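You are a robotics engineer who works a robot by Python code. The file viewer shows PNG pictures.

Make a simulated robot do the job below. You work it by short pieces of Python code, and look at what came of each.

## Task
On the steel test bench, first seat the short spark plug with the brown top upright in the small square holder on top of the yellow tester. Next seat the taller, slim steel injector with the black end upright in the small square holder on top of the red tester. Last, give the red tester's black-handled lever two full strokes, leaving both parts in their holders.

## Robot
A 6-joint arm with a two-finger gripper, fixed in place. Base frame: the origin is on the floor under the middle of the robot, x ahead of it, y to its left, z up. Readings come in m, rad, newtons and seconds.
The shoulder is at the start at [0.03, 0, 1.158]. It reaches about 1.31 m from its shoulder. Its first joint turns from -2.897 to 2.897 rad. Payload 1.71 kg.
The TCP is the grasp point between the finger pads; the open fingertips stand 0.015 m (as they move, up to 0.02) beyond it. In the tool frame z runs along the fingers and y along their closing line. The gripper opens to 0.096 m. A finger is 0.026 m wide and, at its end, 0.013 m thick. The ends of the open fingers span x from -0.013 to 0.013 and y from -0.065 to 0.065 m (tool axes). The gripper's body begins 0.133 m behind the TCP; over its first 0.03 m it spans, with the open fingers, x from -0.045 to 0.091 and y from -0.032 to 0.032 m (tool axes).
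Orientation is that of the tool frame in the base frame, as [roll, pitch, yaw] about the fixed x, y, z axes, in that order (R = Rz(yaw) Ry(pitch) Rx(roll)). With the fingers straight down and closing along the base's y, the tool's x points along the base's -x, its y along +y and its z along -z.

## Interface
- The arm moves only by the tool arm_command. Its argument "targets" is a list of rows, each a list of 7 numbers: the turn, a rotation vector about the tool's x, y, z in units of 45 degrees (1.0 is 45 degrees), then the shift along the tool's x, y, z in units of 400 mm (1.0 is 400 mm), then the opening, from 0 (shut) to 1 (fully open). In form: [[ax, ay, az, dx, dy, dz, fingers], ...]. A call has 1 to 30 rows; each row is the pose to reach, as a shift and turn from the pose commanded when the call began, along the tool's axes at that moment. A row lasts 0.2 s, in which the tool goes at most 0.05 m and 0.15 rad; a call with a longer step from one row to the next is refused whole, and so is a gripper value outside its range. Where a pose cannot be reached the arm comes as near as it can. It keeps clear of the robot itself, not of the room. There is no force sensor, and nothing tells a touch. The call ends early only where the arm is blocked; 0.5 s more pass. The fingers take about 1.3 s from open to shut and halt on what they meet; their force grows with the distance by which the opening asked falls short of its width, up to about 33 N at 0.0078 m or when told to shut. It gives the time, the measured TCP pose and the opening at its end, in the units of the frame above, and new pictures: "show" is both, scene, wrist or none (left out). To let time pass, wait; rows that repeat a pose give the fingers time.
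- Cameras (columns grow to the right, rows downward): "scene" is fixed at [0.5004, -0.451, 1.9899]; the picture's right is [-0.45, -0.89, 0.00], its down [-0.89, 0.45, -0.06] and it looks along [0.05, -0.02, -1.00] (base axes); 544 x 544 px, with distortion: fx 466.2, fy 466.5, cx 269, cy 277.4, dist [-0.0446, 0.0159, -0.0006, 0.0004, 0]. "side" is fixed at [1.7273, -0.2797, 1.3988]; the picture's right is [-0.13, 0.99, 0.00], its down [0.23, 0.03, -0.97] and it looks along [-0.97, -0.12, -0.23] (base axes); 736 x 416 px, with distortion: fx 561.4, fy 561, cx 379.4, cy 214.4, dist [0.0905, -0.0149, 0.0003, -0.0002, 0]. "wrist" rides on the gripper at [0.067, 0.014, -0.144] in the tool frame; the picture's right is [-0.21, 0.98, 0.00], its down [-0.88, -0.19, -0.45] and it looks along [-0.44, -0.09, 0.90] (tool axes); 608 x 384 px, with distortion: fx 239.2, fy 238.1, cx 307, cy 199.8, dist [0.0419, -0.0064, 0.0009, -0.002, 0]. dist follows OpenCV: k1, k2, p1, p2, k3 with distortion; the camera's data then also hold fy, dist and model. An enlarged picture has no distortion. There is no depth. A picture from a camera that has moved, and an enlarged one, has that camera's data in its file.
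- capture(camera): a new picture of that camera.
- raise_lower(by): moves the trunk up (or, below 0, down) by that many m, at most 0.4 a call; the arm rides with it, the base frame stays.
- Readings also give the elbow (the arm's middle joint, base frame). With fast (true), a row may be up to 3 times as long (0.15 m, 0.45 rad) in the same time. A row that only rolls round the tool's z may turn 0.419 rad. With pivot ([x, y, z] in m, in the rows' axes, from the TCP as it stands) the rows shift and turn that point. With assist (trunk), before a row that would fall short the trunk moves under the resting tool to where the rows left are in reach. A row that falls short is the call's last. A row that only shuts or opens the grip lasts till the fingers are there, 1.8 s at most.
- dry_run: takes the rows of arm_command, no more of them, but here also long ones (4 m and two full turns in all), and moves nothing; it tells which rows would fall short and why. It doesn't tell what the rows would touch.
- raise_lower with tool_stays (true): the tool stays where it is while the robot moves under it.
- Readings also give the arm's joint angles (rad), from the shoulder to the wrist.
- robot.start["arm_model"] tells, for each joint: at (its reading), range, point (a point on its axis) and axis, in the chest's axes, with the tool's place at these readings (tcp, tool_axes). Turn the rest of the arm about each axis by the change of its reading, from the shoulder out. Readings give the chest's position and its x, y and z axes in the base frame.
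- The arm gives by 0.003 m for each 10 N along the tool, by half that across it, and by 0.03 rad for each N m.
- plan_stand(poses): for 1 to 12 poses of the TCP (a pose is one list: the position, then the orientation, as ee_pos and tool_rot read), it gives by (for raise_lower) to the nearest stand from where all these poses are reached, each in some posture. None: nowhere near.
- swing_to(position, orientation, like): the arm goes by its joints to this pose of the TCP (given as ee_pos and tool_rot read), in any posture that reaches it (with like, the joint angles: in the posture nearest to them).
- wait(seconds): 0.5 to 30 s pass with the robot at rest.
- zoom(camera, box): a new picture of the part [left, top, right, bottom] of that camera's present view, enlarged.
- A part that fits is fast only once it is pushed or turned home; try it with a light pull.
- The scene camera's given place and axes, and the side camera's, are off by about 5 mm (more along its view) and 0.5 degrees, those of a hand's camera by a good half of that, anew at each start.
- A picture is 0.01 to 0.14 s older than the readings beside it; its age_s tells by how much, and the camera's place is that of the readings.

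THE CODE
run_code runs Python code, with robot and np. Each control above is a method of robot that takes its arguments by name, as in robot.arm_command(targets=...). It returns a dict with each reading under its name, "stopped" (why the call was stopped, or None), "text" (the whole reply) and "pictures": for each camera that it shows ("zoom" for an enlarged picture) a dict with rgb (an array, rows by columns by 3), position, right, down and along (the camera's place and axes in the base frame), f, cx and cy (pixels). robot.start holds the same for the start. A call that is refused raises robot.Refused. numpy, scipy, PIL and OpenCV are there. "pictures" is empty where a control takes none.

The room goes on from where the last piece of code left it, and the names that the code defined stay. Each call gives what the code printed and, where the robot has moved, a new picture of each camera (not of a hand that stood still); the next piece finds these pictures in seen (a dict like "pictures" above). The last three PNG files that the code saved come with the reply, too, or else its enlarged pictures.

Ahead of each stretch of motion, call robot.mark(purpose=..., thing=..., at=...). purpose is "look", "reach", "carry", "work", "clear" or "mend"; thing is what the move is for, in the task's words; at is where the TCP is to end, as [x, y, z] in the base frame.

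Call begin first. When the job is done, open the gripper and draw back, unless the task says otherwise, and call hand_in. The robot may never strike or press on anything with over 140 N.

Request:
begin()

```text
The code runs in /workdir/runs/start0.
time_s: 0.0
ee_pos: [0.4118, -0.1504, 1.3491]
tool_rot: [-3.14, -0.002, 3.141]
grip_width: 0.096
joint angles: [0.394, -0.354, 0.0, 1.611, 0.005, 1.557, -0.394]
elbow: [-0.1309, 0.0669, 1.6256]
trunk travel left (down, up): [-0.325, 0.065]
chest position: [0.0196, 0.0005, 1.1577]
chest axes: [[0.9999, -0.0002, -0.0155], [0.0002, 1.0, 0.0], [0.0155, 0.0, 0.9999]]
at 0 s; pictures: scene, wrist, side
```

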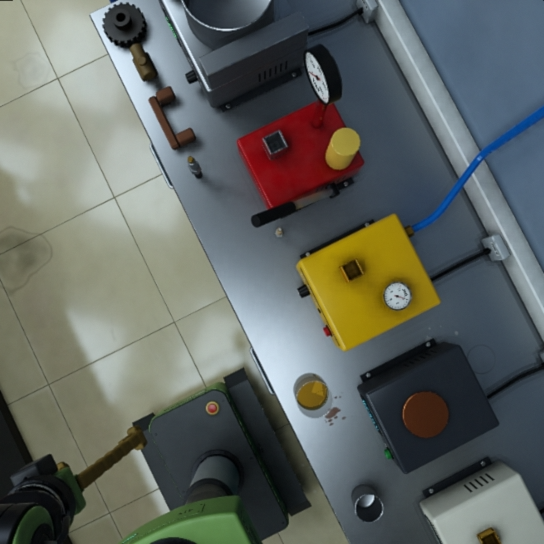

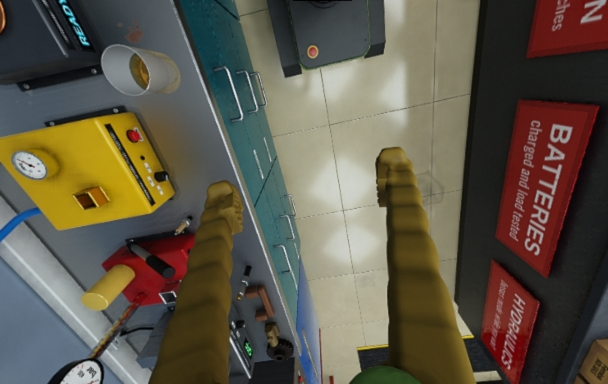

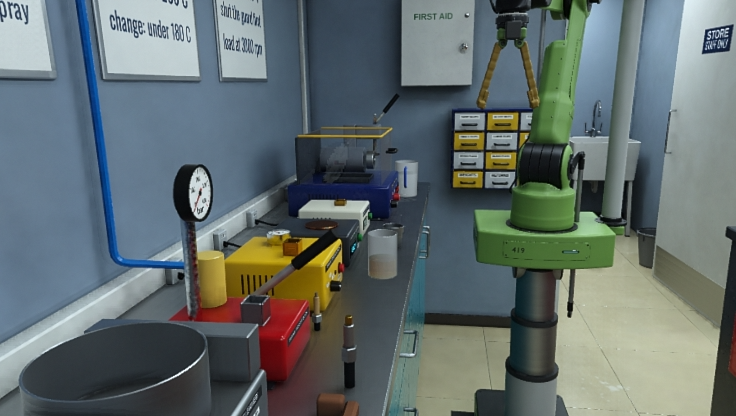

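```python
import numpy as np, cv2, json
from PIL import Image
print({k:(v if k!='pictures' else list(v.keys())) for k,v in robot.start.items()})
def save(p,name):
    Image.fromarray(np.asarray(p['rgb']).astype(np.uint8)).save(name)
Z={}
def zm(cam,box,name):
    r=robot.zoom(camera=cam,box=box); p=r['pictures']['zoom']; Z[name]=p; save(p,name+'.png'); 
    print(name,{k:v for k,v in p.items() if k!='rgb'},p['rgb'].shape); return p
zm('scene',[160,90,380,310],'s1')
zm('side',[160,210,420,416],'d1')
```

```text
{'stopped': None, 'text': 'time_s: 0.0\nee_pos: [0.4118, -0.1504, 1.3491]\ntool_rot: [-3.14, -0.002, 3.141]\ngrip_width: 0.096\njoint angles: [0.394, -0.354, 0.0, 1.611, 0.005, 1.557, -0.394]\nelbow: [-0.1309, 0.0669, 1.6256]\ntrunk travel left (down, up): [-0.325, 0.065]\nchest position: [0.0196, 0.0005, 1.1577]\nchest axes: [[0.9999, -0.0002, -0.0155], [0.0002, 1.0, 0.0], [0.0155, 0.0, 0.9999]]', 'time_s': 0.0, 'ee_pos': [0.4118, -0.1504, 1.3491], 'tool_rot': [-3.14, -0.002, 3.141], 'grip_width': 0.096, 'joint angles': [0.394, -0.354, 0.0, 1.611, 0.005, 1.557, -0.394], 'elbow': [-0.1309, 0.0669, 1.6256], 'trunk travel left (down, up)': [-0.325, 0.065], 'chest position': [0.0196, 0.0005, 1.1577], 'chest axes': [[0.9999, -0.0002, -0.0155], [0.0002, 1.0, 0.0], [0.0155, 0.0, 0.9999]], 'pictures': ['scene', 'wrist', 'side'], 'arm_model': {'at': [0.39514, -0.35413, 0.0, 1.61042, 0.00471, 1.55718, -0.39479], 'range': [[-2.86234, 2.86234], [-0.90757, 1.46608], [0.0, 0.0], [0.48869, 2.9147], [-2.86234, 2.86234], [-2.00713, 2.00713], [-3.00197, 3.00197]], 'point': [[0.0148, 0.0, -0.1774], [0.012, 0.0, 0.0006], [-0.0381, 0.02, 0.1403], [-0.155, 0.0666, 0.4663], [0.2702, -0.1106, 0.4546], [0.3625, -0.1491, 0.456], [0.3644, -0.1492, 0.3911]], 'axis': [[0.0155, 0.0, -0.9999],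 [0.0, 0.0, 0.0], [0.0, 0.0, 0.0], [0.0, 0.0, 0.0], [0.9228, -0.385, 0.0143], [0.3848, 0.9229, 0.0106], [0.0299, -0.001, -0.9996]], 'slides': [False, False, False, False, False, False, False], 'tcp': [0.37, -0.1494, 0.2041], 'tool_axes': [[-0.9996, 0.0003, -0.0299], [0.0004, 1.0, -0.0009], [0.0299, -0.001, -0.9996]]}}
s1 {'position': array([ 0.5004, -0.451 ,  1.9899]), 'right': array([-0.4498, -0.8931,  0.    ]), 'down': array([-0.8918,  0.4491, -0.0552]), 'along': array([ 0.0493, -0.0248, -0.9985]), 'f': 1142.9, 'cx': 269.6, 'cy': 463.3, 'age_s': 0.026} (544, 544, 3)
d1 {'position': array([ 1.7273, -0.2797,  1.3988]), 'right': array([-0.1266,  0.992 ,  0.    ]), 'down': array([ 0.2267,  0.0289, -0.9735]), 'along': array([-0.9657, -0.1232, -0.2285]), 'f': 1146.2, 'cx': 547.4, 'cy': 8.9, 'age_s': 0.022} (416, 736, 3)
at 0 s; pictures: s1.png, d1.png
```

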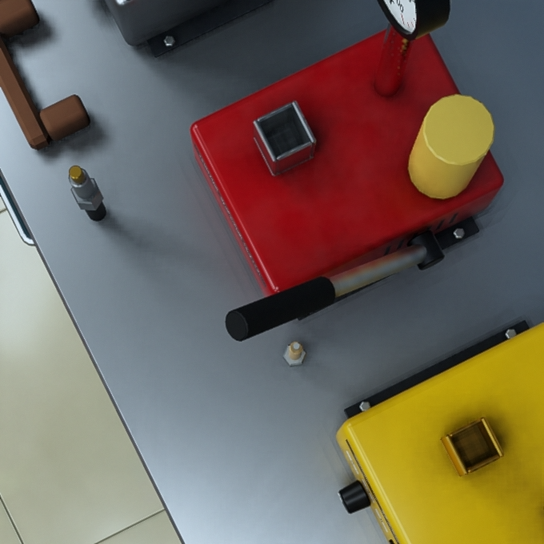

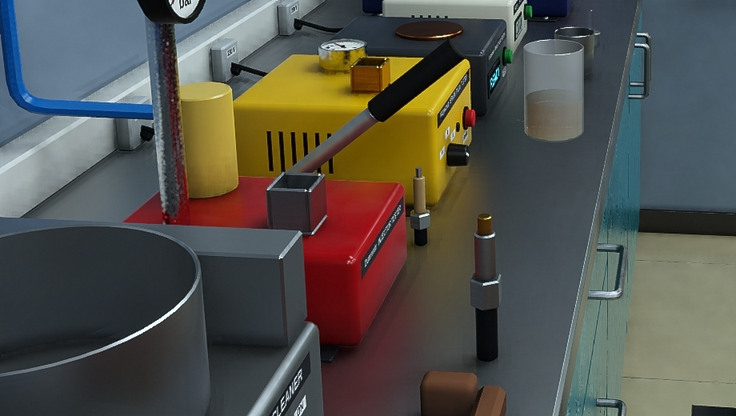

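```python
zm('scene',[240,187,330,277],'s_plug')
zm('side',[270,270,390,338],'d_plug')
zm('side',[280,300,450,396],'d_inj')
```

```text
s_plug {'position': array([ 0.5004, -0.451 ,  1.9899]), 'right': array([-0.4498, -0.8931,  0.    ]), 'down': array([-0.8918,  0.4491, -0.0552]), 'along': array([ 0.0493, -0.0248, -0.9985]), 'f': 2813.4, 'cx': 175.0, 'cy': 546.1, 'age_s': 0.026} (544, 544, 3)
d_plug {'position': array([ 1.7273, -0.2797,  1.3988]), 'right': array([-0.1266,  0.992 ,  0.    ]), 'down': array([ 0.2267,  0.0289, -0.9735]), 'along': array([-0.9657, -0.1232, -0.2285]), 'f': 3446.8, 'cx': 669.7, 'cy': -340.3, 'age_s': 0.022} (416, 736, 3)
d_inj {'position': array([ 1.7273, -0.2797,  1.3988]), 'right': array([-0.1266,  0.992 ,  0.    ]), 'down': array([ 0.2267,  0.0289, -0.9735]), 'along': array([-0.9657, -0.1232, -0.2285]), 'f': 2441.0, 'cx': 429.9, 'cy': -368.9, 'age_s': 0.022} (416, 736, 3)
at 0 s; pictures: s_plug.png, d_plug.png, d_inj.png
```

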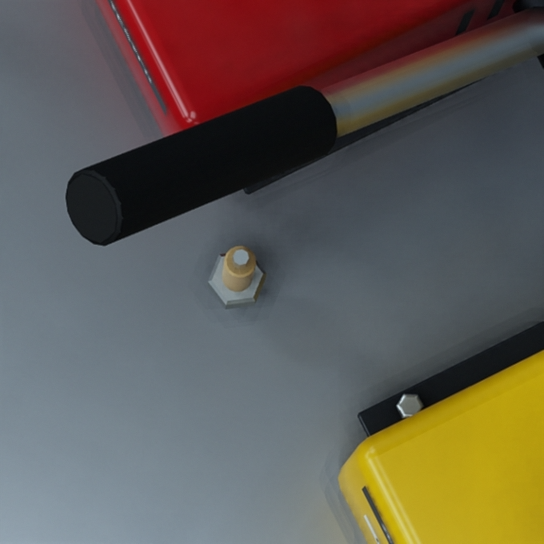

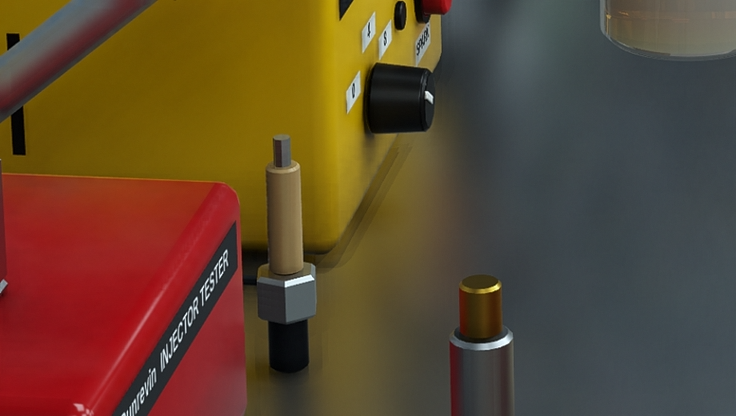

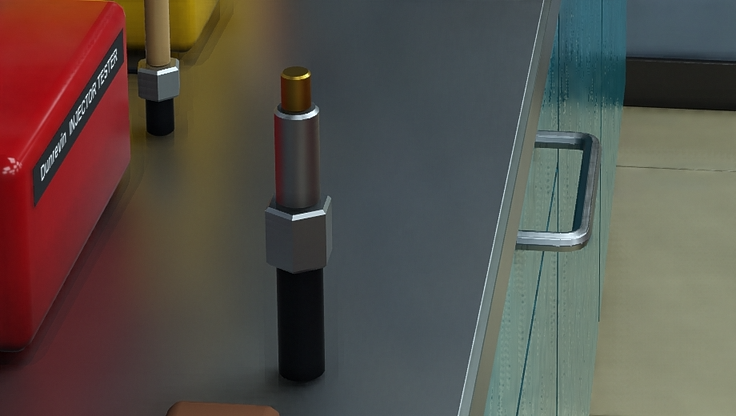

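```python
zm('scene',[150,121,240,211],'s_inj')
zm('scene',[230,100,320,190],'s_hr')
zm('scene',[307,225,397,315],'s_hy')
```

```text
s_inj {'position': array([ 0.5004, -0.451 ,  1.9899]), 'right': array([-0.4498, -0.8931,  0.    ]), 'down': array([-0.8918,  0.4491, -0.0552]), 'along': array([ 0.0493, -0.0248, -0.9985]), 'f': 2785.1, 'cx': 716.8, 'cy': 940.5, 'age_s': 0.026} (544, 544, 3)
s_hr {'position': array([ 0.5004, -0.451 ,  1.9899]), 'right': array([-0.4498, -0.8931,  0.    ]), 'down': array([-0.8918,  0.4491, -0.0552]), 'along': array([ 0.0493, -0.0248, -0.9985]), 'f': 2790.2, 'cx': 236.0, 'cy': 1067.4, 'age_s': 0.026} (544, 544, 3)
s_hy {'position': array([ 0.5004, -0.451 ,  1.9899]), 'right': array([-0.4498, -0.8931,  0.    ]), 'down': array([-0.8918,  0.4491, -0.0552]), 'along': array([ 0.0493, -0.0248, -0.9985]), 'f': 2805.6, 'cx': -229.0, 'cy': 316.5, 'age_s': 0.026} (544, 544, 3)
at 0 s; pictures: s_inj.png, s_hr.png, s_hy.png
```

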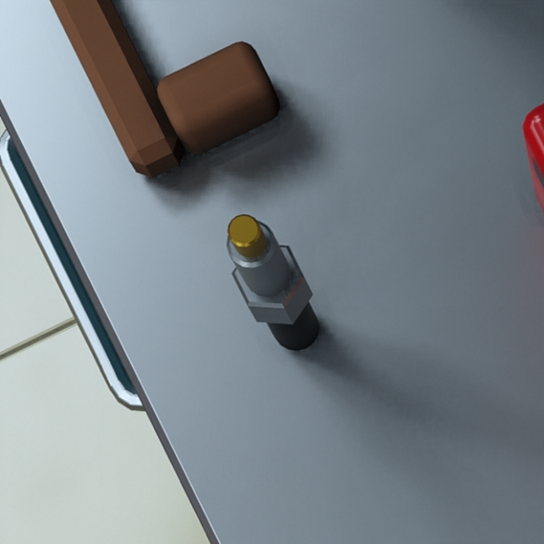

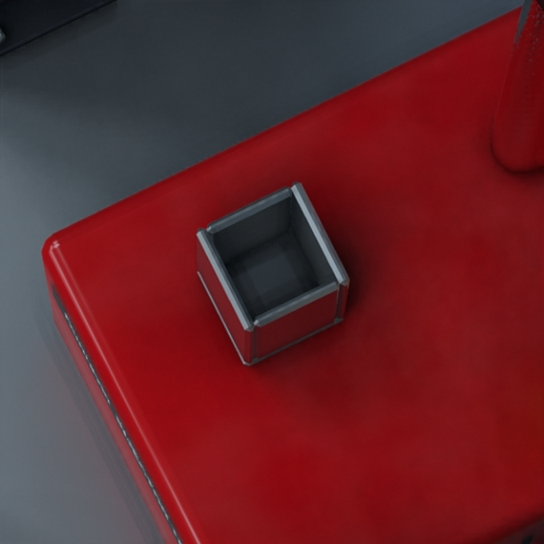

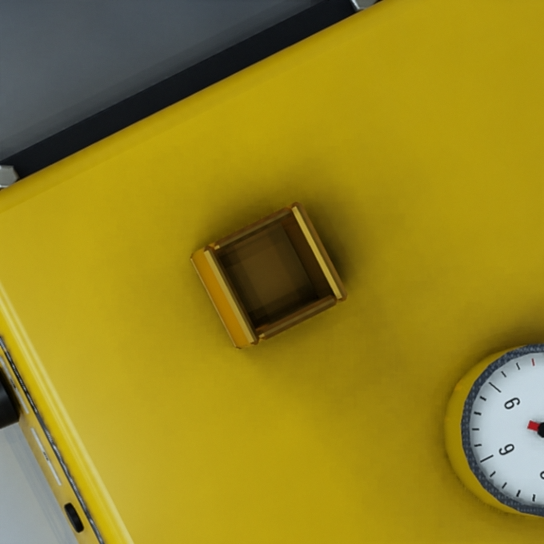

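```python
zm('side',[235,215,355,283],'d_hy')
zm('side',[200,270,320,338],'d_hr')
zm('scene',[245,145,365,265],'s_lev')
```

```text
d_hy {'position': array([ 1.7273, -0.2797,  1.3988]), 'right': array([-0.1266,  0.992 ,  0.    ]), 'down': array([ 0.2267,  0.0289, -0.9735]), 'along': array([-0.9657, -0.1232, -0.2285]), 'f': 3434.3, 'cx': 881.4, 'cy': -3.6, 'age_s': 0.022} (416, 736, 3)
d_hr {'position': array([ 1.7273, -0.2797,  1.3988]), 'right': array([-0.1266,  0.992 ,  0.    ]), 'down': array([ 0.2267,  0.0289, -0.9735]), 'along': array([-0.9657, -0.1232, -0.2285]), 'f': 3438.5, 'cx': 1092.8, 'cy': -337.5, 'age_s': 0.022} (416, 736, 3)
s_lev {'position': array([ 0.5004, -0.451 ,  1.9899]), 'right': array([-0.4498, -0.8931,  0.    ]), 'down': array([-0.8918,  0.4491, -0.0552]), 'along': array([ 0.0493, -0.0248, -0.9985]), 'f': 2103.3, 'cx': 108.6, 'cy': 599.7, 'age_s': 0.026} (544, 544, 3)
at 0 s; pictures: d_hy.png, d_hr.png, s_lev.png
```

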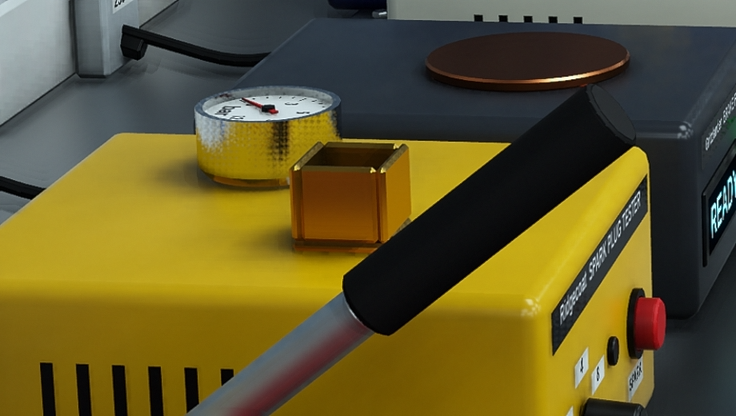

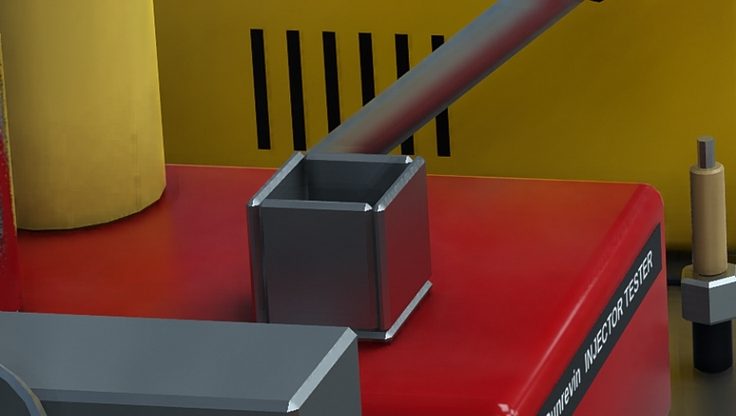

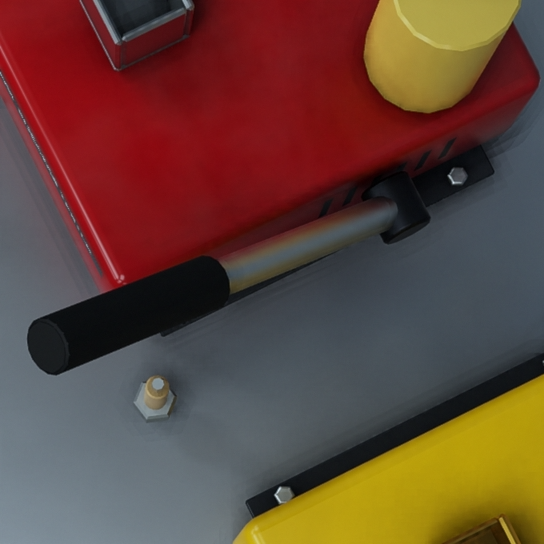

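```python
np.set_printoptions(precision=4,suppress=True)
def ray(p,uv):
    if isinstance(p,str): p=Z[p]
    d=np.array(p['along'])+np.array(p['right'])*(uv[0]-p['cx'])/p['f']+np.array(p['down'])*(uv[1]-p['cy'])/p['f']
    return np.array(p['position'],float),d/np.linalg.norm(d)
def tri(*obs):
    A=np.zeros((3,3));b=np.zeros(3);R=[ray(*o) for o in obs]
    for o,d in R:
        M=np.eye(3)-np.outer(d,d);A+=M;b+=M@o
    x=np.linalg.solve(A,b)
    return x,[round(float(np.linalg.norm(np.cross(x-o,d))),4) for o,d in R]
def onz(p,uv,z):
    o,d=ray(p,uv); return o+d*(z-o[2])/d[2]
def proj(p,X):
    if isinstance(p,str): p=Z[p]
    v=np.array(X)-p['position']; z=v@p['along']
    return np.array([p['cx']+p['f']*(v@p['right'])/z,p['cy']+p['f']*(v@p['down'])/z])
print('plug top',tri(('s_plug',(241,257)),('d_plug',(282,137))))
print('plug hex top',tri(('s_plug',(237,279)),('d_plug',(287,271))))
print('inj top',tri(('s_inj',(244,230)),('d_inj',(295,72))))
print('inj bot',tri(('s_inj',(296,328)),('d_inj',(302,372))))
print('red holder')
for a,b in [((299,184),(249,204)),((199,232),(383,208)),((250,330),(424,157)),((348,281),(301,153))]:
    print(tri(('s_hr',a),('d_hr',b)))
print('yellow holder')
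for a,b in [((299,203),(292,168)),((204,249),(386,171)),((251,344),(408,145)),((346,297),(319,142))]:
    print(tri(('s_hy',a),('d_hy',b)))
print('lever end',tri(('s_plug',(93,207)),('d_hy',(612,114))))
print('lever grip low end',tri(('s_plug',(322,116)),('d_hy',(368,305))))
```

```text
plug top (array([ 0.6355, -0.5495,  0.9675]), [0.0039, 0.0039])
plug hex top (array([ 0.6351, -0.549 ,  0.918 ]), [0.0041, 0.0041])
inj top (array([ 0.8514, -0.4417,  1.013 ]), [0.0029, 0.0029])
inj bot (array([ 0.8522, -0.4407,  0.8839]), [0.0025, 0.0025])
red holder
(array([ 0.8216, -0.6408,  1.0136]), [0.0036, 0.0036])
(array([ 0.8215, -0.6006,  1.0146]), [0.0032, 0.0032])
(array([ 0.7816, -0.601 ,  1.0148]), [0.0034, 0.0034])
(array([ 0.7819, -0.6399,  1.0142]), [0.0031, 0.0031])
yellow holder
(array([ 0.5023, -0.6583,  1.0341]), [0.0049, 0.0049])
(array([ 0.5027, -0.6216,  1.0346]), [0.0045, 0.0045])
(array([ 0.4667, -0.6218,  1.0348]), [0.0053, 0.0053])
(array([ 0.4664, -0.6579,  1.0345]), [0.005, 0.005])
lever end (array([ 0.6533, -0.5023,  1.102 ]), [0.004, 0.004])
lever grip low end (array([ 0.6575, -0.5882,  1.0337]), [0.0019, 0.0019])
at 0 s; pictures: none, as the robot has not moved
```

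```python
zm('side',[420,0,640,124],'d_grip')
zm('wrist',[60,150,300,302],'w0_a')
zm('wrist',[170,120,450,297],'w0_b')
```

```text
d_grip {'position': array([ 1.7273, -0.2797,  1.3988]), 'right': array([-0.1266,  0.992 ,  0.    ]), 'down': array([ 0.2267,  0.0289, -0.9735]), 'along': array([-0.9657, -0.1232, -0.2285]), 'f': 1897.4, 'cx': -131.8, 'cy': 715.9, 'age_s': 0.022} (416, 736, 3)
w0_a {'position': array([ 0.3461, -0.1368,  1.4937]), 'right': array([ 0.2067,  0.9784, -0.0007]), 'down': array([ 0.8765, -0.1849,  0.4445]), 'along': array([ 0.4348, -0.0924, -0.8958]), 'f': 605.3, 'cx': 612.6, 'cy': 126.2, 'age_s': 0.032} (384, 608, 3)
w0_b {'position': array([ 0.3461, -0.1368,  1.4937]), 'right': array([ 0.2067,  0.9784, -0.0007]), 'down': array([ 0.8765, -0.1849,  0.4445]), 'along': array([ 0.4348, -0.0924, -0.8958]), 'f': 519.7, 'cx': 296.6, 'cy': 173.3, 'age_s': 0.032} (384, 608, 3)
at 0 s; pictures: d_grip.png, w0_a.png, w0_b.png
```

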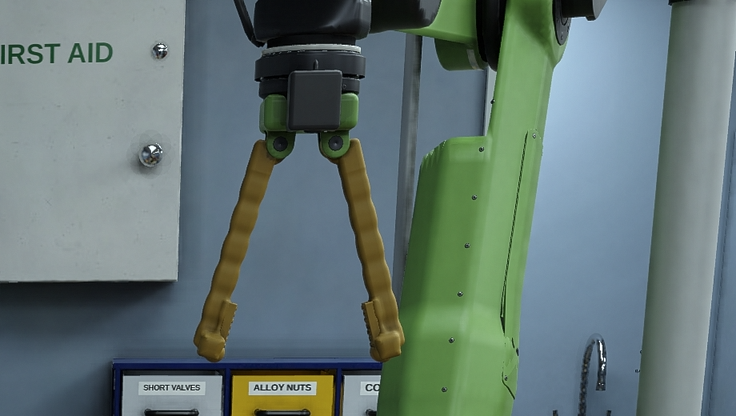

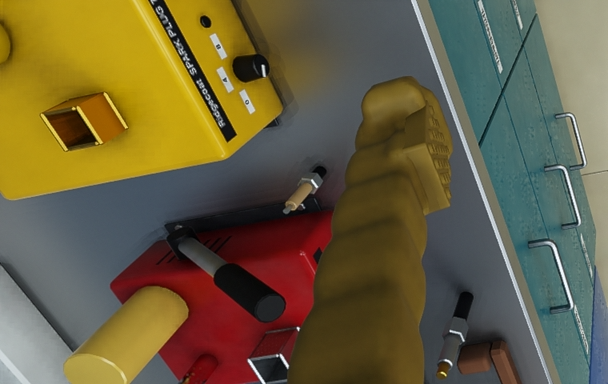

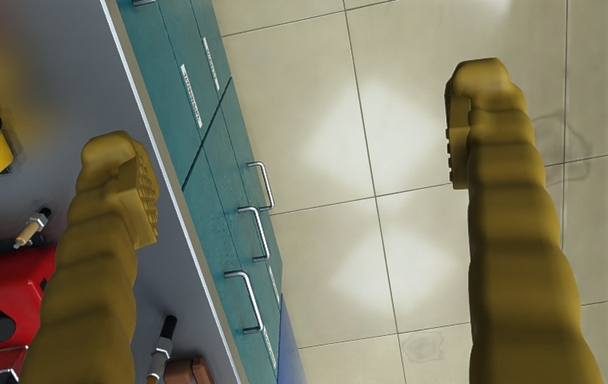

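```python
from scipy.spatial.transform import Rotation as Rot
st=robot.start
R0=Rot.from_euler('xyz',st['tool_rot']).as_matrix(); P0=np.array(st['ee_pos'])
for t in [(0,0,0),(0,0,0.015),(0,0.048,0),(0,-0.048,0),(0,0.02,-0.133),(0,-0.02,-0.133)]:
    print(t,proj('d_grip',P0+R0@np.array(t)),proj('w0_b',P0+R0@np.array(t)))
zm('wrist',[50,170,151,234],'w0_hy')
zm('wrist',[115,205,226,295],'w0_pl')
zm('wrist',[140,255,270,337],'w0_inj')
```

```text
(0, 0, 0) [310.1073 346.998 ] [297.8235 159.6875]
(0, 0, 0.015) [308.8732 369.8212] [297.6711 140.6247]
(0, 0.048, 0) [383.8899 347.4745] [455.3392 129.5169]
(0, -0.048, 0) [237.0121 346.526 ] [148.6871 188.2531]
(0, 0.02, -0.133) [352.7966 138.8266] [568.1458 867.6907]
(0, -0.02, -0.133) [290.0339 139.2527] [ 61.8722 899.2147]
w0_hy {'position': array([ 0.3461, -0.1368,  1.4937]), 'right': array([ 0.2067,  0.9784, -0.0007]), 'down': array([ 0.8765, -0.1849,  0.4445]), 'along': array([ 0.4348, -0.0924, -0.8958]), 'f': 1455.9, 'cx': 1518.5, 'cy': 179.5, 'age_s': 0.032} (384, 608, 3)
w0_pl {'position': array([ 0.3461, -0.1368,  1.4937]), 'right': array([ 0.2067,  0.9784, -0.0007]), 'down': array([ 0.8765, -0.1849,  0.4445]), 'along': array([ 0.4348, -0.0924, -0.8958]), 'f': 1027.4, 'cx': 876.5, 'cy': -21.5, 'age_s': 0.032} (384, 608, 3)
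w0_inj {'position': array([ 0.3461, -0.1368,  1.4937]), 'right': array([ 0.2067,  0.9784, -0.0007]), 'down': array([ 0.8765, -0.1849,  0.4445]), 'along': array([ 0.4348, -0.0924, -0.8958]), 'f': 1126.2, 'cx': 773.1, 'cy': -254.8, 'age_s': 0.032} (384, 608, 3)
at 0 s; pictures: w0_hy.png, w0_pl.png, w0_inj.png
```

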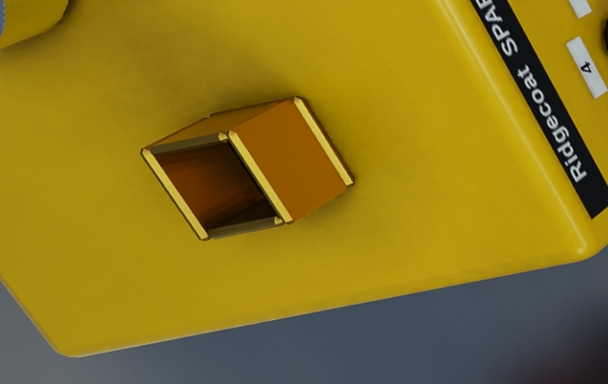

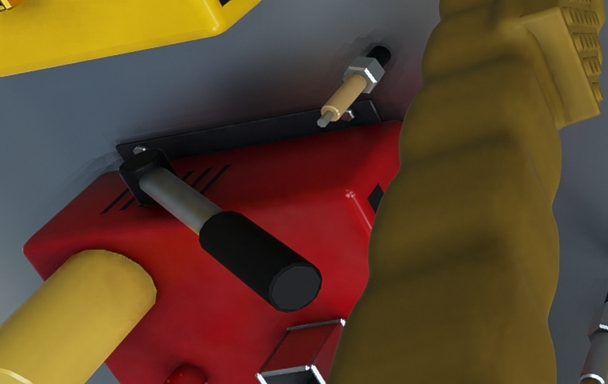

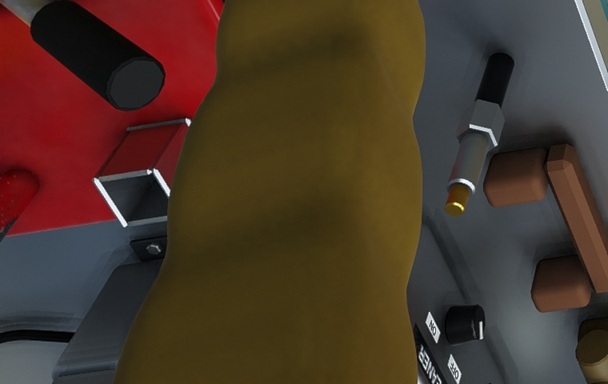

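```python
from scipy.optimize import least_squares
TOOL={}  # picture name -> (P,R) of the tool for wrist pictures
for n in ['w0_a','w0_b','w0_hy','w0_pl','w0_inj']: TOOL[n]=(P0,R0)
def camtype(n): return {'s':0,'d':1,'w':2}[n[0]]
CAL=np.zeros((3,6))
def cam(n,cal=None):
    cal=CAL if cal is None else cal
    p=Z[n]; c=cal[camtype(n)]
    M=np.array([p['right'],p['down'],p['along']],float).T
    U,_,Vt=np.linalg.svd(M); M=U@Vt
    pos=np.array(p['position'],float)+M@c[:3]
    M=M@Rot.from_rotvec(c[3:]).as_matrix()
    return dict(position=pos,right=M[:,0],down=M[:,1],along=M[:,2],f=p['f'],cx=p['cx'],cy=p['cy'])
OBS={
'plug_top':[('s_plug',(241,257)),('d_plug',(282,137)),('w0_pl',(322.5,122.5))],
'inj_top':[('s_inj',(244,230)),('d_inj',(295,72)),('w0_inj',(455,209))],
'lev_end':[('s_plug',(93,207)),('d_hy',(612,114)),('w0_pl',(295,286)),('w0_inj',(136,84))],
'r_pm':[('s_hr',(299,184)),('d_hr',(249,204)),('w0_inj',(125,226))],
'r_pp':[('s_hr',(199,232)),('d_hr',(383,208))],
'r_mp':[('s_hr',(250,330)),('d_hr',(424,157))],
'r_mm':[('s_hr',(348,281)),('d_hr',(301,153)),('w0_inj',(94,179))],
'y_pm':[('s_hy',(299,203)),('d_hy',(292,168)),('w0_hy',(203,239))],
'y_pp':[('s_hy',(204,249)),('d_hy',(386,171)),('w0_hy',(288,222))],
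'y_mp':[('s_hy',(251,344)),('d_hy',(408,145)),('w0_hy',(231,131))],
'y_mm':[('s_hy',(346,297)),('d_hy',(319,142)),('w0_hy',(141,150))],
}
KNOWN=[('d_grip',(298,359),P0+R0@np.array([0,0,0.015]),4.0),('w0_b',(294,141),P0+R0@np.array([0,0,0.015]),8)]
KNOWN=KNOWN[:1]
def BA(sig=2.0,verbose=True):
    global CAL,PT
    names=list(OBS)
    x0=np.concatenate([CAL.ravel()]+[tri(*[(cam(n),uv) for n,uv in OBS[k]])[0] for k in names])
    pri=np.array([[.004,.004,.007,.007,.007,.007],[.004,.004,.007,.007,.007,.007],[.0025,.0025,.003,.004,.004,.004]])
    def res(x,det=False):
        cal=x[:18].reshape(3,6); r=list((cal/pri).ravel()); C={}; D={}
        for i,k in enumerate(names):
            X=x[18+3*i:21+3*i]
            for n,uv in OBS[k]:
                if n not in C: C[n]=cam(n,cal)
                e=proj(C[n],X)-uv
                s=sig
                if n[0]=='w': s=np.hypot(sig,C[n]['f']*0.0015)
                r+=list(e/s); D[(k,n)]=e
        for n,uv,X,s in KNOWN:
            e=proj(cam(n,cal),X)-uv; r+=list(e/s); D[('known',n,uv)]=e
        return D if det else np.array(r)
    s=least_squares(res,x0,x_scale=0.001)
    CAL=s.x[:18].reshape(3,6); cov=np.linalg.inv(s.jac.T@s.jac); sd=np.sqrt(np.diag(cov))
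    PT={k:s.x[18+3*i:21+3*i] for i,k in enumerate(names)}
    print('cost',s.cost);print(CAL)
    for i,k in enumerate(names): print(k,PT[k],sd[18+3*i:21+3*i])
    if verbose:
        for k,v in res(s.x,True).items():
            if np.abs(v).max()>2.5: print(k,v.round(1))
BA()
def T(*obs): return tri(*[(cam(n),uv) for n,uv in obs])
def OZ(n,uv,z): return onz(cam(n),uv,z)
print('inj bot',T(('s_inj',(296,328)),('d_inj',(302,372)),('w0_inj',(502,62))))
print('plug bot',T(('d_plug',(289,366)),('w0_pl',(380,54))))
print('grip low',T(('s_plug',(310,120)),('d_hy',(368,305)),('w0_pl',(222,234))))
print('hub',T(('s_lev',(398,207)),('w0_pl',(145,177))))
```

```text
cost 4.078446502791414
[[ 0.0023  0.0012 -0.0027 -0.0024  0.0028 -0.0045]
 [ 0.0014  0.0007 -0.     -0.0039  0.004   0.0024]
 [ 0.0002  0.0003  0.0019  0.0006 -0.0004  0.0009]]
plug_top [ 0.6306 -0.549   0.9607] [0.0032 0.0029 0.0034]
inj_top [ 0.8479 -0.4403  1.007 ] [0.0035 0.0025 0.003 ]
lev_end [ 0.6486 -0.5013  1.0961] [0.003  0.0025 0.0028]
r_pm [ 0.818  -0.6405  1.0086] [0.0035 0.0031 0.0034]
r_pp [ 0.8178 -0.6001  1.0093] [0.0035 0.0029 0.0033]
r_mp [ 0.7777 -0.6005  1.0094] [0.0034 0.0029 0.0033]
r_mm [ 0.778  -0.6395  1.0091] [0.0034 0.0031 0.0034]
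y_pm [ 0.4965 -0.6583  1.0277] [0.0032 0.0032 0.0035]
y_pp [ 0.4967 -0.6218  1.0284] [0.0031 0.0031 0.0034]
y_mp [ 0.4603 -0.6218  1.0281] [0.0032 0.0031 0.0035]
y_mm [ 0.4602 -0.6581  1.0278] [0.0032 0.0032 0.0036]
('y_pp', 'w0_hy') [ 2.7 -0.3]
inj bot (array([ 0.849 , -0.4396,  0.8775]), [0.0008, 0.0006, 0.0009])
plug bot (array([ 0.6314, -0.5493,  0.8759]), [0.0008, 0.0008])
grip low (array([ 0.6539, -0.5857,  1.0285]), [0.0003, 0.0006, 0.0008])
hub (array([ 0.6592, -0.7007,  0.9385]), [0.0006, 0.0006])
at 0 s; pictures: none, as the robot has not moved
```

```python
zm('scene',[270,190,460,380],'s_yb')
zm('scene',[215,25,395,205],'s_rb')
zm('side',[130,150,430,320],'d_all')
```

```text
s_yb {'position': array([ 0.5004, -0.451 ,  1.9899]), 'right': array([-0.4498, -0.8931,  0.    ]), 'down': array([-0.8918,  0.4491, -0.0552]), 'along': array([ 0.0493, -0.0248, -0.9985]), 'f': 1322.9, 'cx': -2.9, 'cy': 249.7, 'age_s': 0.026} (544, 544, 3)
s_rb {'position': array([ 0.5004, -0.451 ,  1.9899]), 'right': array([-0.4498, -0.8931,  0.    ]), 'down': array([-0.8918,  0.4491, -0.0552]), 'along': array([ 0.0493, -0.0248, -0.9985]), 'f': 1384.3, 'cx': 163.6, 'cy': 759.1, 'age_s': 0.026} (544, 544, 3)
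d_all {'position': array([ 1.7273, -0.2797,  1.3988]), 'right': array([-0.1266,  0.992 ,  0.    ]), 'down': array([ 0.2267,  0.0289, -0.9735]), 'along': array([-0.9657, -0.1232, -0.2285]), 'f': 1377.0, 'cx': 606.5, 'cy': 157.7, 'age_s': 0.022} (416, 736, 3)
at 0 s; pictures: s_yb.png, s_rb.png, d_all.png
```

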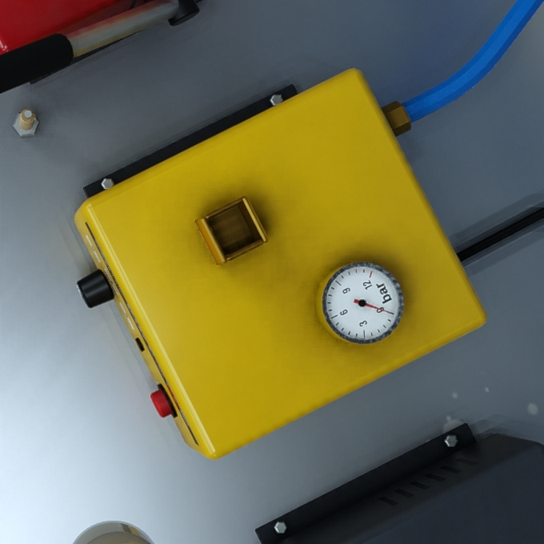

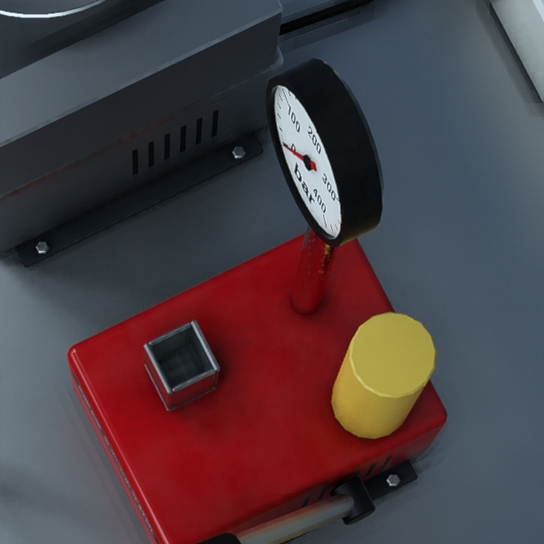

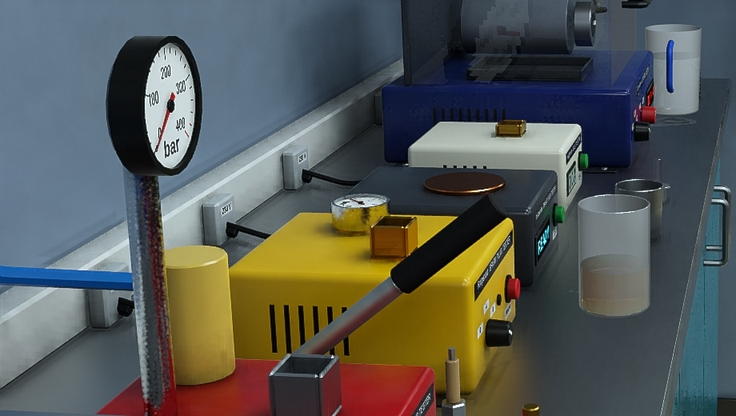

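```python
print('yhold base',T(('d_hy',(381,249)),('w0_hy',(354,184))), T(('d_hy',(410,222)),('w0_hy',(301,97))))
print('rhold base',T(('d_hr',(388,340)),('s_hr',(198,277))),T(('d_hr',(432,287)),('s_hr',(247,364))))
for uv in [(78,208),(358,67),(487,321),(212,460)]: print('ybox',OZ('s_yb',uv,0.992))
for uv in [(68,353),(448,420),(340,222)]: print('rbox',OZ('s_rb',uv,0.96))
print('gauge',T(('s_rb',(308,162)),('d_all',(171,104))))
print('ycyl',T(('s_rb',(393,354)),('d_all',(193,256))))
print('ygauge',T(('s_yb',(362,302)),('d_all',(359,202))))
print('knob',T(('s_yb',(85,293)),('d_all',(508,333))))
def axispt(n,uv,xy):
    o,d=ray(cam(n),uv); t=((np.array(xy)-o[:2])@d[:2])/(d[:2]@d[:2]); return o+t*d
for nm,uv in [('top',(282,137)),('ins top',(283,167)),('hex top',(287,271)),('hex bot',(288,314)),('bot',(289,366))]: print('plug',nm,axispt('d_plug',uv,PT['plug_top'][:2]))
for nm,uv in [('top',(295,72)),('body top',(296,110)),('hex top',(298,205)),('hex bot',(300,260)),('bot',(302,372))]: print('inj',nm,axispt('d_inj',uv,PT['inj_top'][:2]))
print('cup',OZ('d_all',(615,307),0.877))
```

```text
yhold base (array([ 0.4975, -0.6236,  0.9963]), [0.0008, 0.0008]) (array([ 0.4608, -0.6221,  0.9963]), [0.0003, 0.0003])
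rhold base (array([ 0.8168, -0.5998,  0.967 ]), [0.0012, 0.0012]) (array([ 0.7786, -0.6   ,  0.9674]), [0.0002, 0.0002])
ybox [ 0.5452 -0.5478  0.992 ]
ybox [ 0.5464 -0.7877  0.992 ]
ybox [ 0.3308 -0.7862  0.992 ]
ybox [ 0.3306 -0.5527  0.992 ]
rbox [ 0.8541 -0.5522  0.96  ]
rbox [ 0.6798 -0.787   0.96  ]
rbox [ 0.853 -0.783  0.96 ]
gauge (array([ 0.8083, -0.7039,  1.2075]), [0.0007, 0.0007])
ycyl (array([ 0.7182, -0.7389,  1.0652]), [0.0012, 0.0012])
ygauge (array([ 0.3892, -0.7014,  1.0216]), [0.0009, 0.0009])
knob (array([ 0.4843, -0.5286,  0.9209]), [0.0001, 0.0001])
plug top [ 0.6306 -0.549   0.9607]
plug ins top [ 0.6306 -0.5489  0.9497]
plug hex top [ 0.6305 -0.5486  0.9109]
plug hex bot [ 0.6305 -0.5487  0.8948]
plug bot [ 0.6305 -0.5489  0.8751]
inj top [ 0.848  -0.4404  1.007 ]
inj body top [ 0.8479 -0.4402  0.9909]
inj hex top [ 0.8479 -0.44    0.9501]
inj hex bot [ 0.8478 -0.4396  0.926 ]
inj bot [ 0.8478 -0.4395  0.8763]
cup [ 0.2752 -0.4481  0.877 ]
at 0 s; pictures: none, as the robot has not moved
```

```python
def orient(head,tilt):
    h=np.radians(head);t=np.radians(tilt)
    z=np.array([np.cos(h)*np.sin(t),np.sin(h)*np.sin(t),-np.cos(t)])
    y=np.array([-np.sin(h),np.cos(h),0]); return np.array([np.cross(y,z),y,z]).T
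def sd_box(P,lo,hi):
    c=(np.array(lo)+hi)/2;h=(np.array(hi)-lo)/2;q=np.abs(P-c)-h
    return np.linalg.norm(np.maximum(q,0),axis=1)+np.minimum(q.max(1),0)
def sd_cap(P,a,b,r):
    a=np.array(a);b=np.array(b);t=np.clip((P-a)@(b-a)/((b-a)@(b-a)),0,1)
    return np.linalg.norm(P-a-t[:,None]*(b-a),axis=1)-r
HUB=np.array([0.659,-0.7007,0.9385]); LEND=PT['lev_end'].copy()
OBST={'bench':lambda P:sd_box(P,[-1,-1,0],[1.5,-0.36,0.876]),
'ybox':lambda P:sd_box(P,[0.328,-0.79,0.87],[0.548,-0.548,0.997]),
'yknob':lambda P:sd_box(P,[0.37,-0.55,0.9],[0.5,-0.526,0.96]),
'yhold':lambda P:sd_box(P,[0.46,-0.658,0.99],[0.497,-0.622,1.028]),
'ygauge':lambda P:sd_box(P,[0.358,-0.732,0.99],[0.42,-0.67,1.023]),
'rbox':lambda P:sd_box(P,[0.677,-0.79,0.87],[0.857,-0.549,0.967]),
'rhold':lambda P:sd_box(P,[0.778,-0.64,0.96],[0.818,-0.6,1.009]),
'gauge':lambda P:sd_box(P,[0.755,-0.74,0.96],[0.862,-0.70,1.26]),
'ycyl':lambda P:sd_box(P,[0.688,-0.77,0.96],[0.748,-0.708,1.066]),
'lever':lambda P:sd_cap(P,HUB,LEND,0.015),
'cleaner':lambda P:sd_box(P,[0.96,-0.8,0.87],[1.25,-0.5,1.1]),
'brown':lambda P:sd_box(P,[0.9,-0.47,0.87],[1.06,-0.4,0.92]),
'cup':lambda P:sd_cap(P,[0.26,-0.448,0.88],[0.26,-0.448,0.98],0.045),
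'inj':lambda P:sd_cap(P,[0.848,-0.44,0.88],[0.848,-0.44,1.0],0.012),
}
def grid(lo,hi,s=0.006):
    return np.stack(np.meshgrid(*[np.linspace(l,h,max(2,int((h-l)/s)+1)) for l,h in zip(lo,hi)]),-1).reshape(-1,3)
BODY=np.vstack([grid([-0.045,-0.034,-0.165],[0.091,0.034,-0.125],0.008),grid([-0.045,-0.045,-0.30],[0.06,0.045,-0.165],0.012)])
def handpts(w):
    F=[]
    for z in np.linspace(-0.133,0.02,26):
        u=(z+0.133)/0.133; yin=0.01*(1-u)+w/2*u
        for s in(-1,1):
            for yy in (yin,yin+0.01,yin+0.02):
                for x in(-0.013,0,0.013): F.append([x,s*yy,z])
    return np.vstack([BODY,F])
def clear(P,R,w,skip=(),extra=None):
    H=handpts(w)
    if extra is not None: H=np.vstack([H,extra])
    W=P+H@R.T
    d={k:float(f(W).min()) for k,f in OBST.items() if k not in skip}
    return sorted([(round(v,3),k) for k,v in d.items()])[:3]
G=np.array([0.6306,-0.549,0.934])
for head in(-15,-25,-35,-45):
    for tilt in(25,30,35,40):
        R=orient(head,tilt)
        print(head,tilt,clear(G,R,0.04),clear(G-0.07*R[:,2],R,0.04)[:2])
```

```text
-15 25 [(0.012, 'lever'), (0.012, 'ybox'), (0.026, 'rbox')] [(0.028, 'ybox'), (0.04, 'lever')]
-15 30 [(0.003, 'ybox'), (0.023, 'lever'), (0.025, 'rbox')] [(0.02, 'ybox'), (0.045, 'lever')]
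-15 35 [(0.001, 'ybox'), (0.024, 'yknob'), (0.025, 'rbox')] [(0.012, 'ybox'), (0.049, 'lever')]
-15 40 [(-0.001, 'ybox'), (0.011, 'yknob'), (0.024, 'rbox')] [(0.005, 'ybox'), (0.053, 'lever')]
-25 25 [(0.007, 'lever'), (0.022, 'rbox'), (0.027, 'ybox')] [(0.025, 'ybox'), (0.038, 'lever')]
-25 30 [(0.018, 'lever'), (0.019, 'ybox'), (0.021, 'rbox')] [(0.018, 'ybox'), (0.049, 'lever')]
-25 35 [(0.012, 'ybox'), (0.02, 'rbox'), (0.025, 'yknob')] [(0.01, 'ybox'), (0.055, 'lever')]
-25 40 [(0.004, 'ybox'), (0.015, 'yknob'), (0.019, 'rbox')] [(0.003, 'ybox'), (0.06, 'lever')]
-35 25 [(0.001, 'lever'), (0.018, 'rbox'), (0.026, 'ybox')] [(0.023, 'ybox'), (0.032, 'lever')]
-35 30 [(0.012, 'lever'), (0.017, 'rbox'), (0.02, 'ybox')] [(0.017, 'ybox'), (0.042, 'lever')]
-35 35 [(0.015, 'ybox'), (0.017, 'rbox'), (0.024, 'lever')] [(0.011, 'ybox'), (0.053, 'lever')]
-35 40 [(0.013, 'ybox'), (0.016, 'rbox'), (0.034, 'bench')] [(0.008, 'ybox'), (0.062, 'rbox')]
-45 25 [(-0.005, 'lever'), (0.013, 'rbox'), (0.028, 'ybox')] [(0.023, 'ybox'), (0.024, 'lever')]
-45 30 [(0.006, 'lever'), (0.012, 'rbox'), (0.025, 'ybox')] [(0.02, 'ybox'), (0.034, 'lever')]
-45 35 [(0.011, 'rbox'), (0.018, 'lever'), (0.024, 'ybox')] [(0.019, 'ybox'), (0.045, 'lever')]
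-45 40 [(0.01, 'rbox'), (0.023, 'ybox'), (0.029, 'lever')] [(0.018, 'ybox'), (0.057, 'rbox')]
at 0 s; pictures: none, as the robot has not moved
```

```python
G=np.array([0.6306,-0.549,0.936])
for head in(-20,-25,-30,-55,-70):
    for tilt in((28,30,32) if head>-40 else (45,55,65)):
        R=orient(head,tilt)
        print(head,tilt,clear(G,R,0.036),clear(G-0.07*R[:,2],R,0.036)[:2])
from scipy.spatial.transform import Slerp
CMD={'P':P0.copy(),'R':R0.copy(),'g':1.0}
LAST=st
def rows_for(poses):
    P,R=CMD['P'],CMD['R']; rows=[]
    for p,r,g in poses:
        rv=Rot.from_matrix(R.T@r).as_rotvec()/(np.pi/4); d=R.T@(np.array(p)-P)/0.4
        rows.append([*map(float,rv),*map(float,d),float(g)])
    return rows
def path(way,R1,g1,vmax=0.04,wmax=0.11,start=None,rfrac=(0,1),gfrac=(0,1),nmin=2,n=None):
    # smooth Bezier through control points 'way' (last = goal), eased in time
    P,R,g=start if start else (CMD['P'],CMD['R'],CMD['g'])
    C=np.array([P]+list(way),float)
    def bez(t):
        Q=C.copy()
        while len(Q)>1: Q=Q[:-1]*(1-t)+Q[1:]*t
        return Q[0]
    ts=np.linspace(0,1,200);B=np.array([bez(t) for t in ts]);s=np.r_[0,np.cumsum(np.linalg.norm(np.diff(B,axis=0),axis=1))];L=s[-1]
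    rv=Rot.from_matrix(R.T@R1).as_rotvec();A=np.linalg.norm(rv)/(rfrac[1]-rfrac[0])
    if n is None: n=max(nmin,int(np.ceil(max(L/vmax,A/wmax)*1.3)))
    def ease(u,a=0.23):
        v=1/(1-a)
        return v*u*u/(2*a) if u<a else (1-v*(1-u)**2/(2*a) if u>1-a else v*(u-a/2))
    out=[]
    for i in range(1,n+1):
        e=ease(i/n); p=bez(np.interp(e*L,s,ts)) if L>1e-9 else P
        er=np.clip((e-rfrac[0])/(rfrac[1]-rfrac[0]),0,1); eg=np.clip((e-gfrac[0])/(gfrac[1]-gfrac[0]),0,1)
        out.append((p,R@Rot.from_rotvec(rv*er).as_matrix(),g+(g1-g)*eg))
    return out
def meas(r): return np.array(r['ee_pos']),Rot.from_euler('xyz',r['tool_rot']).as_matrix()
def go(poses,**kw):
    global LAST
    r=robot.arm_command(targets=rows_for(poses),**kw); LAST=r
    CMD['P'],CMD['R'],CMD['g']=np.array(poses[-1][0],float),poses[-1][1].copy(),poses[-1][2]
    p,R=meas(r)
    print('t',r['time_s'],'stopped',r['stopped'],'pos',p,'err',(p-CMD['P']).round(4),'rot err',Rot.from_matrix(R@CMD['R'].T).as_rotvec().round(4),'grip',r['grip_width'],'q',r['joint angles'],'chest',r['chest position'])
    return r
def check(poses,skip=(),extra=None):
    m=[(clear(p,r,g*0.096,skip,extra)[0],i) for i,(p,r,g) in enumerate(poses)]
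    print('n',len(poses),'min clear',sorted(m)[:3]); print(robot.dry_run(targets=rows_for(poses))['text'])
RP=orient(-27,30)
PRE=G-0.075*RP[:,2]
ps=path([[0.52,-0.40,1.25],G-0.2*RP[:,2]+[0,0.02,0],PRE],RP,0.38,rfrac=(0,0.85),gfrac=(0,0.8))
check(ps)
print(PRE)
```

```text
-20 28 [(0.015, 'lever'), (0.016, 'ybox'), (0.023, 'rbox')] [(0.023, 'ybox'), (0.045, 'lever')]
-20 30 [(0.014, 'ybox'), (0.02, 'lever'), (0.023, 'rbox')] [(0.02, 'ybox'), (0.047, 'lever')]
-20 32 [(0.013, 'ybox'), (0.022, 'rbox'), (0.024, 'lever')] [(0.017, 'ybox'), (0.049, 'lever')]
-25 28 [(0.013, 'lever'), (0.021, 'rbox'), (0.024, 'ybox')] [(0.022, 'ybox'), (0.045, 'lever')]
-25 30 [(0.017, 'lever'), (0.021, 'rbox'), (0.021, 'ybox')] [(0.019, 'ybox'), (0.049, 'lever')]
-25 32 [(0.018, 'ybox'), (0.02, 'rbox'), (0.021, 'lever')] [(0.016, 'ybox'), (0.052, 'lever')]
-30 28 [(0.01, 'lever'), (0.02, 'rbox'), (0.023, 'ybox')] [(0.021, 'ybox'), (0.042, 'lever')]
-30 30 [(0.014, 'lever'), (0.019, 'rbox'), (0.02, 'ybox')] [(0.018, 'ybox'), (0.046, 'lever')]
-30 32 [(0.018, 'ybox'), (0.019, 'lever'), (0.019, 'rbox')] [(0.016, 'ybox'), (0.051, 'lever')]
-55 45 [(0.003, 'rbox'), (0.032, 'ybox'), (0.033, 'lever')] [(0.028, 'ybox'), (0.055, 'rbox')]
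-55 55 [(0.003, 'rbox'), (0.032, 'ybox'), (0.038, 'bench')] [(0.028, 'ybox'), (0.061, 'rbox')]
-55 65 [(0.003, 'rbox'), (0.03, 'bench'), (0.032, 'ybox')] [(0.028, 'ybox'), (0.057, 'yknob')]
-70 45 [(0.002, 'rbox'), (0.026, 'lever'), (0.037, 'bench')] [(0.038, 'ybox'), (0.044, 'rbox')]
-70 55 [(0.001, 'rbox'), (0.038, 'bench'), (0.041, 'ybox')] [(0.038, 'ybox'), (0.05, 'rbox')]
-70 65 [(0.001, 'rbox'), (0.03, 'bench'), (0.041, 'ybox')] [(0.04, 'ybox'), (0.056, 'rbox')]
n 19 min clear [((0.019, 'ybox'), 16), ((0.019, 'ybox'), 17), ((0.019, 'ybox'), 18)]
every row is in reach
[ 0.5972 -0.532   1.001 ]
at 0 s; pictures: scene, wrist, side
```

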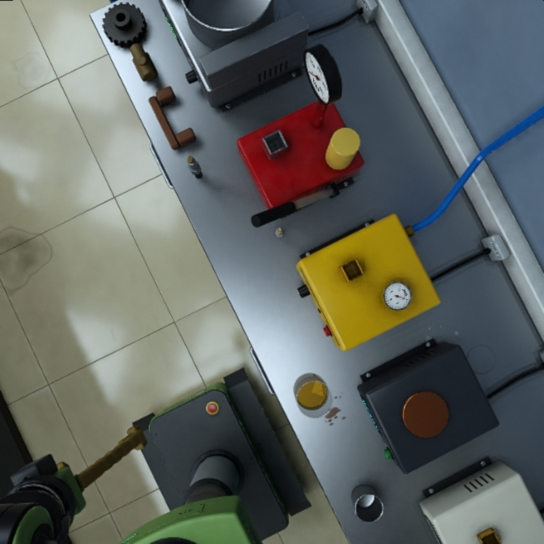

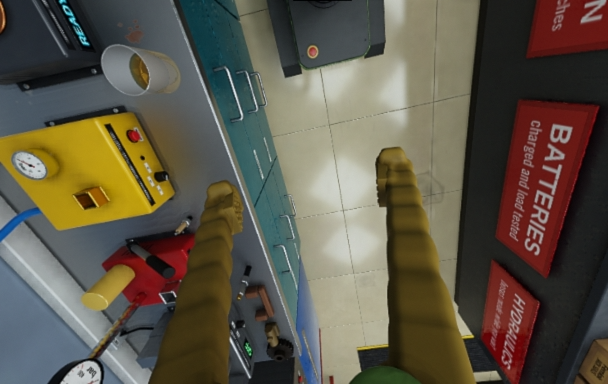

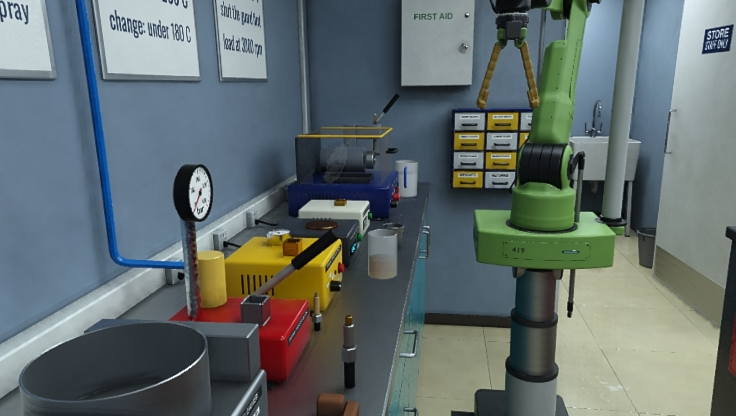

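```python
RP=orient(-25,30)
PRE=G-0.075*RP[:,2]
ps=path([[0.52,-0.40,1.25],G-0.2*RP[:,2]+[0,0.02,0],PRE],RP,0.38,rfrac=(0,0.85),gfrac=(0,0.8))
robot.mark(purpose='reach',thing='short spark plug with the brown top',at=list(map(float,G)))
r=go(ps)
def wz(box,name):
    p=zm('wrist',box,name); TOOL[name]=meas(LAST); return p
```

```text
t 4.8 stopped None pos [ 0.595  -0.5313  1.002 ] err [-0.0016  0.0019  0.001 ] rot err [-0.0006 -0.0024 -0.001 ] grip 0.0368 q [0.836, 0.539, 0.0, 2.464, 0.236, 1.082, -0.456] chest [0.0196, 0.0004, 1.1577]
at 5 s; pictures: scene, wrist, side
```

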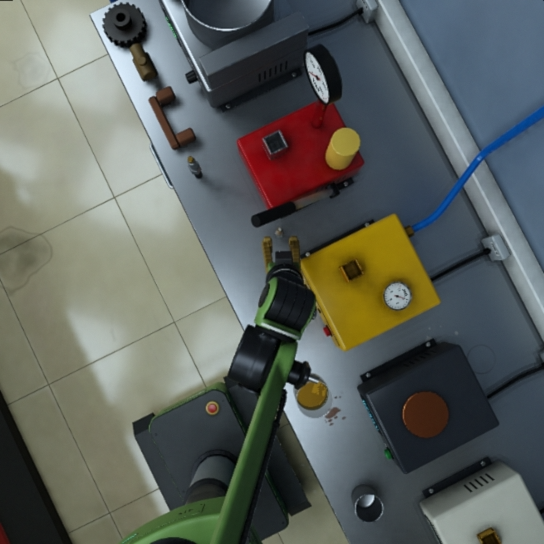

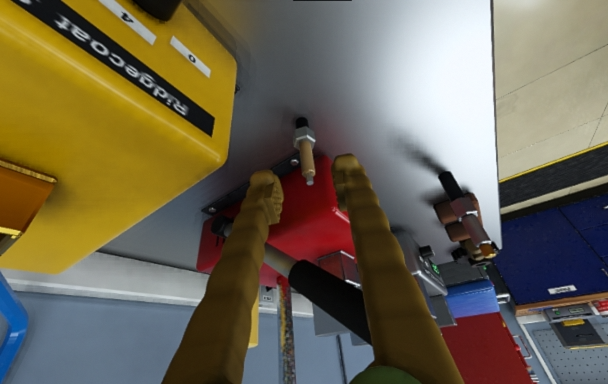

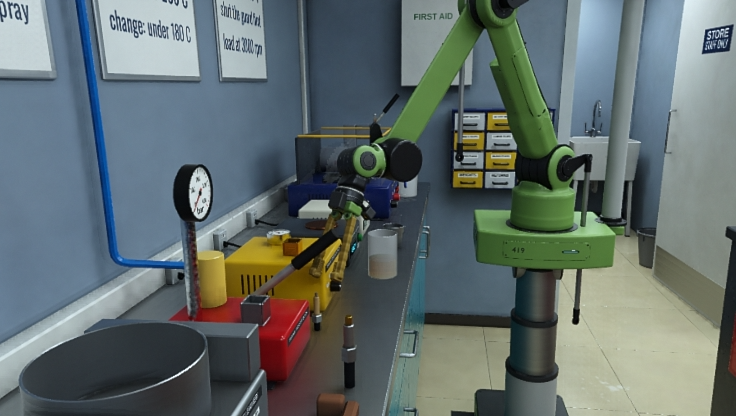

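```python
wz([225,105,385,206],'w1_pl')
wz([410,160,570,270],'w1_inj')
zm('scene',[236,200,326,290],'s1_g')
```

```text
w1_pl {'position': array([ 0.4847, -0.4654,  1.0917]), 'right': array([0.5749, 0.8113, 0.1057]), 'down': array([ 0.4065, -0.3954,  0.8236]), 'along': array([ 0.71  , -0.4305, -0.5572]), 'f': 910.2, 'cx': 310.9, 'cy': 360.3, 'age_s': 0.032} (384, 608, 3)
w1_inj {'position': array([ 0.4847, -0.4654,  1.0917]), 'right': array([0.5749, 0.8113, 0.1057]), 'down': array([ 0.4065, -0.3954,  0.8236]), 'along': array([ 0.71  , -0.4305, -0.5572]), 'f': 838.2, 'cx': -321.1, 'cy': 139.3, 'age_s': 0.032} (384, 608, 3)
s1_g {'position': array([ 0.5004, -0.451 ,  1.9899]), 'right': array([-0.4498, -0.8931,  0.    ]), 'down': array([-0.8918,  0.4491, -0.0552]), 'along': array([ 0.0493, -0.0248, -0.9985]), 'f': 2813.4, 'cx': 199.2, 'cy': 467.7, 'age_s': 0.025} (544, 544, 3)
at 5 s; pictures: w1_pl.png, w1_inj.png, s1_g.png
```

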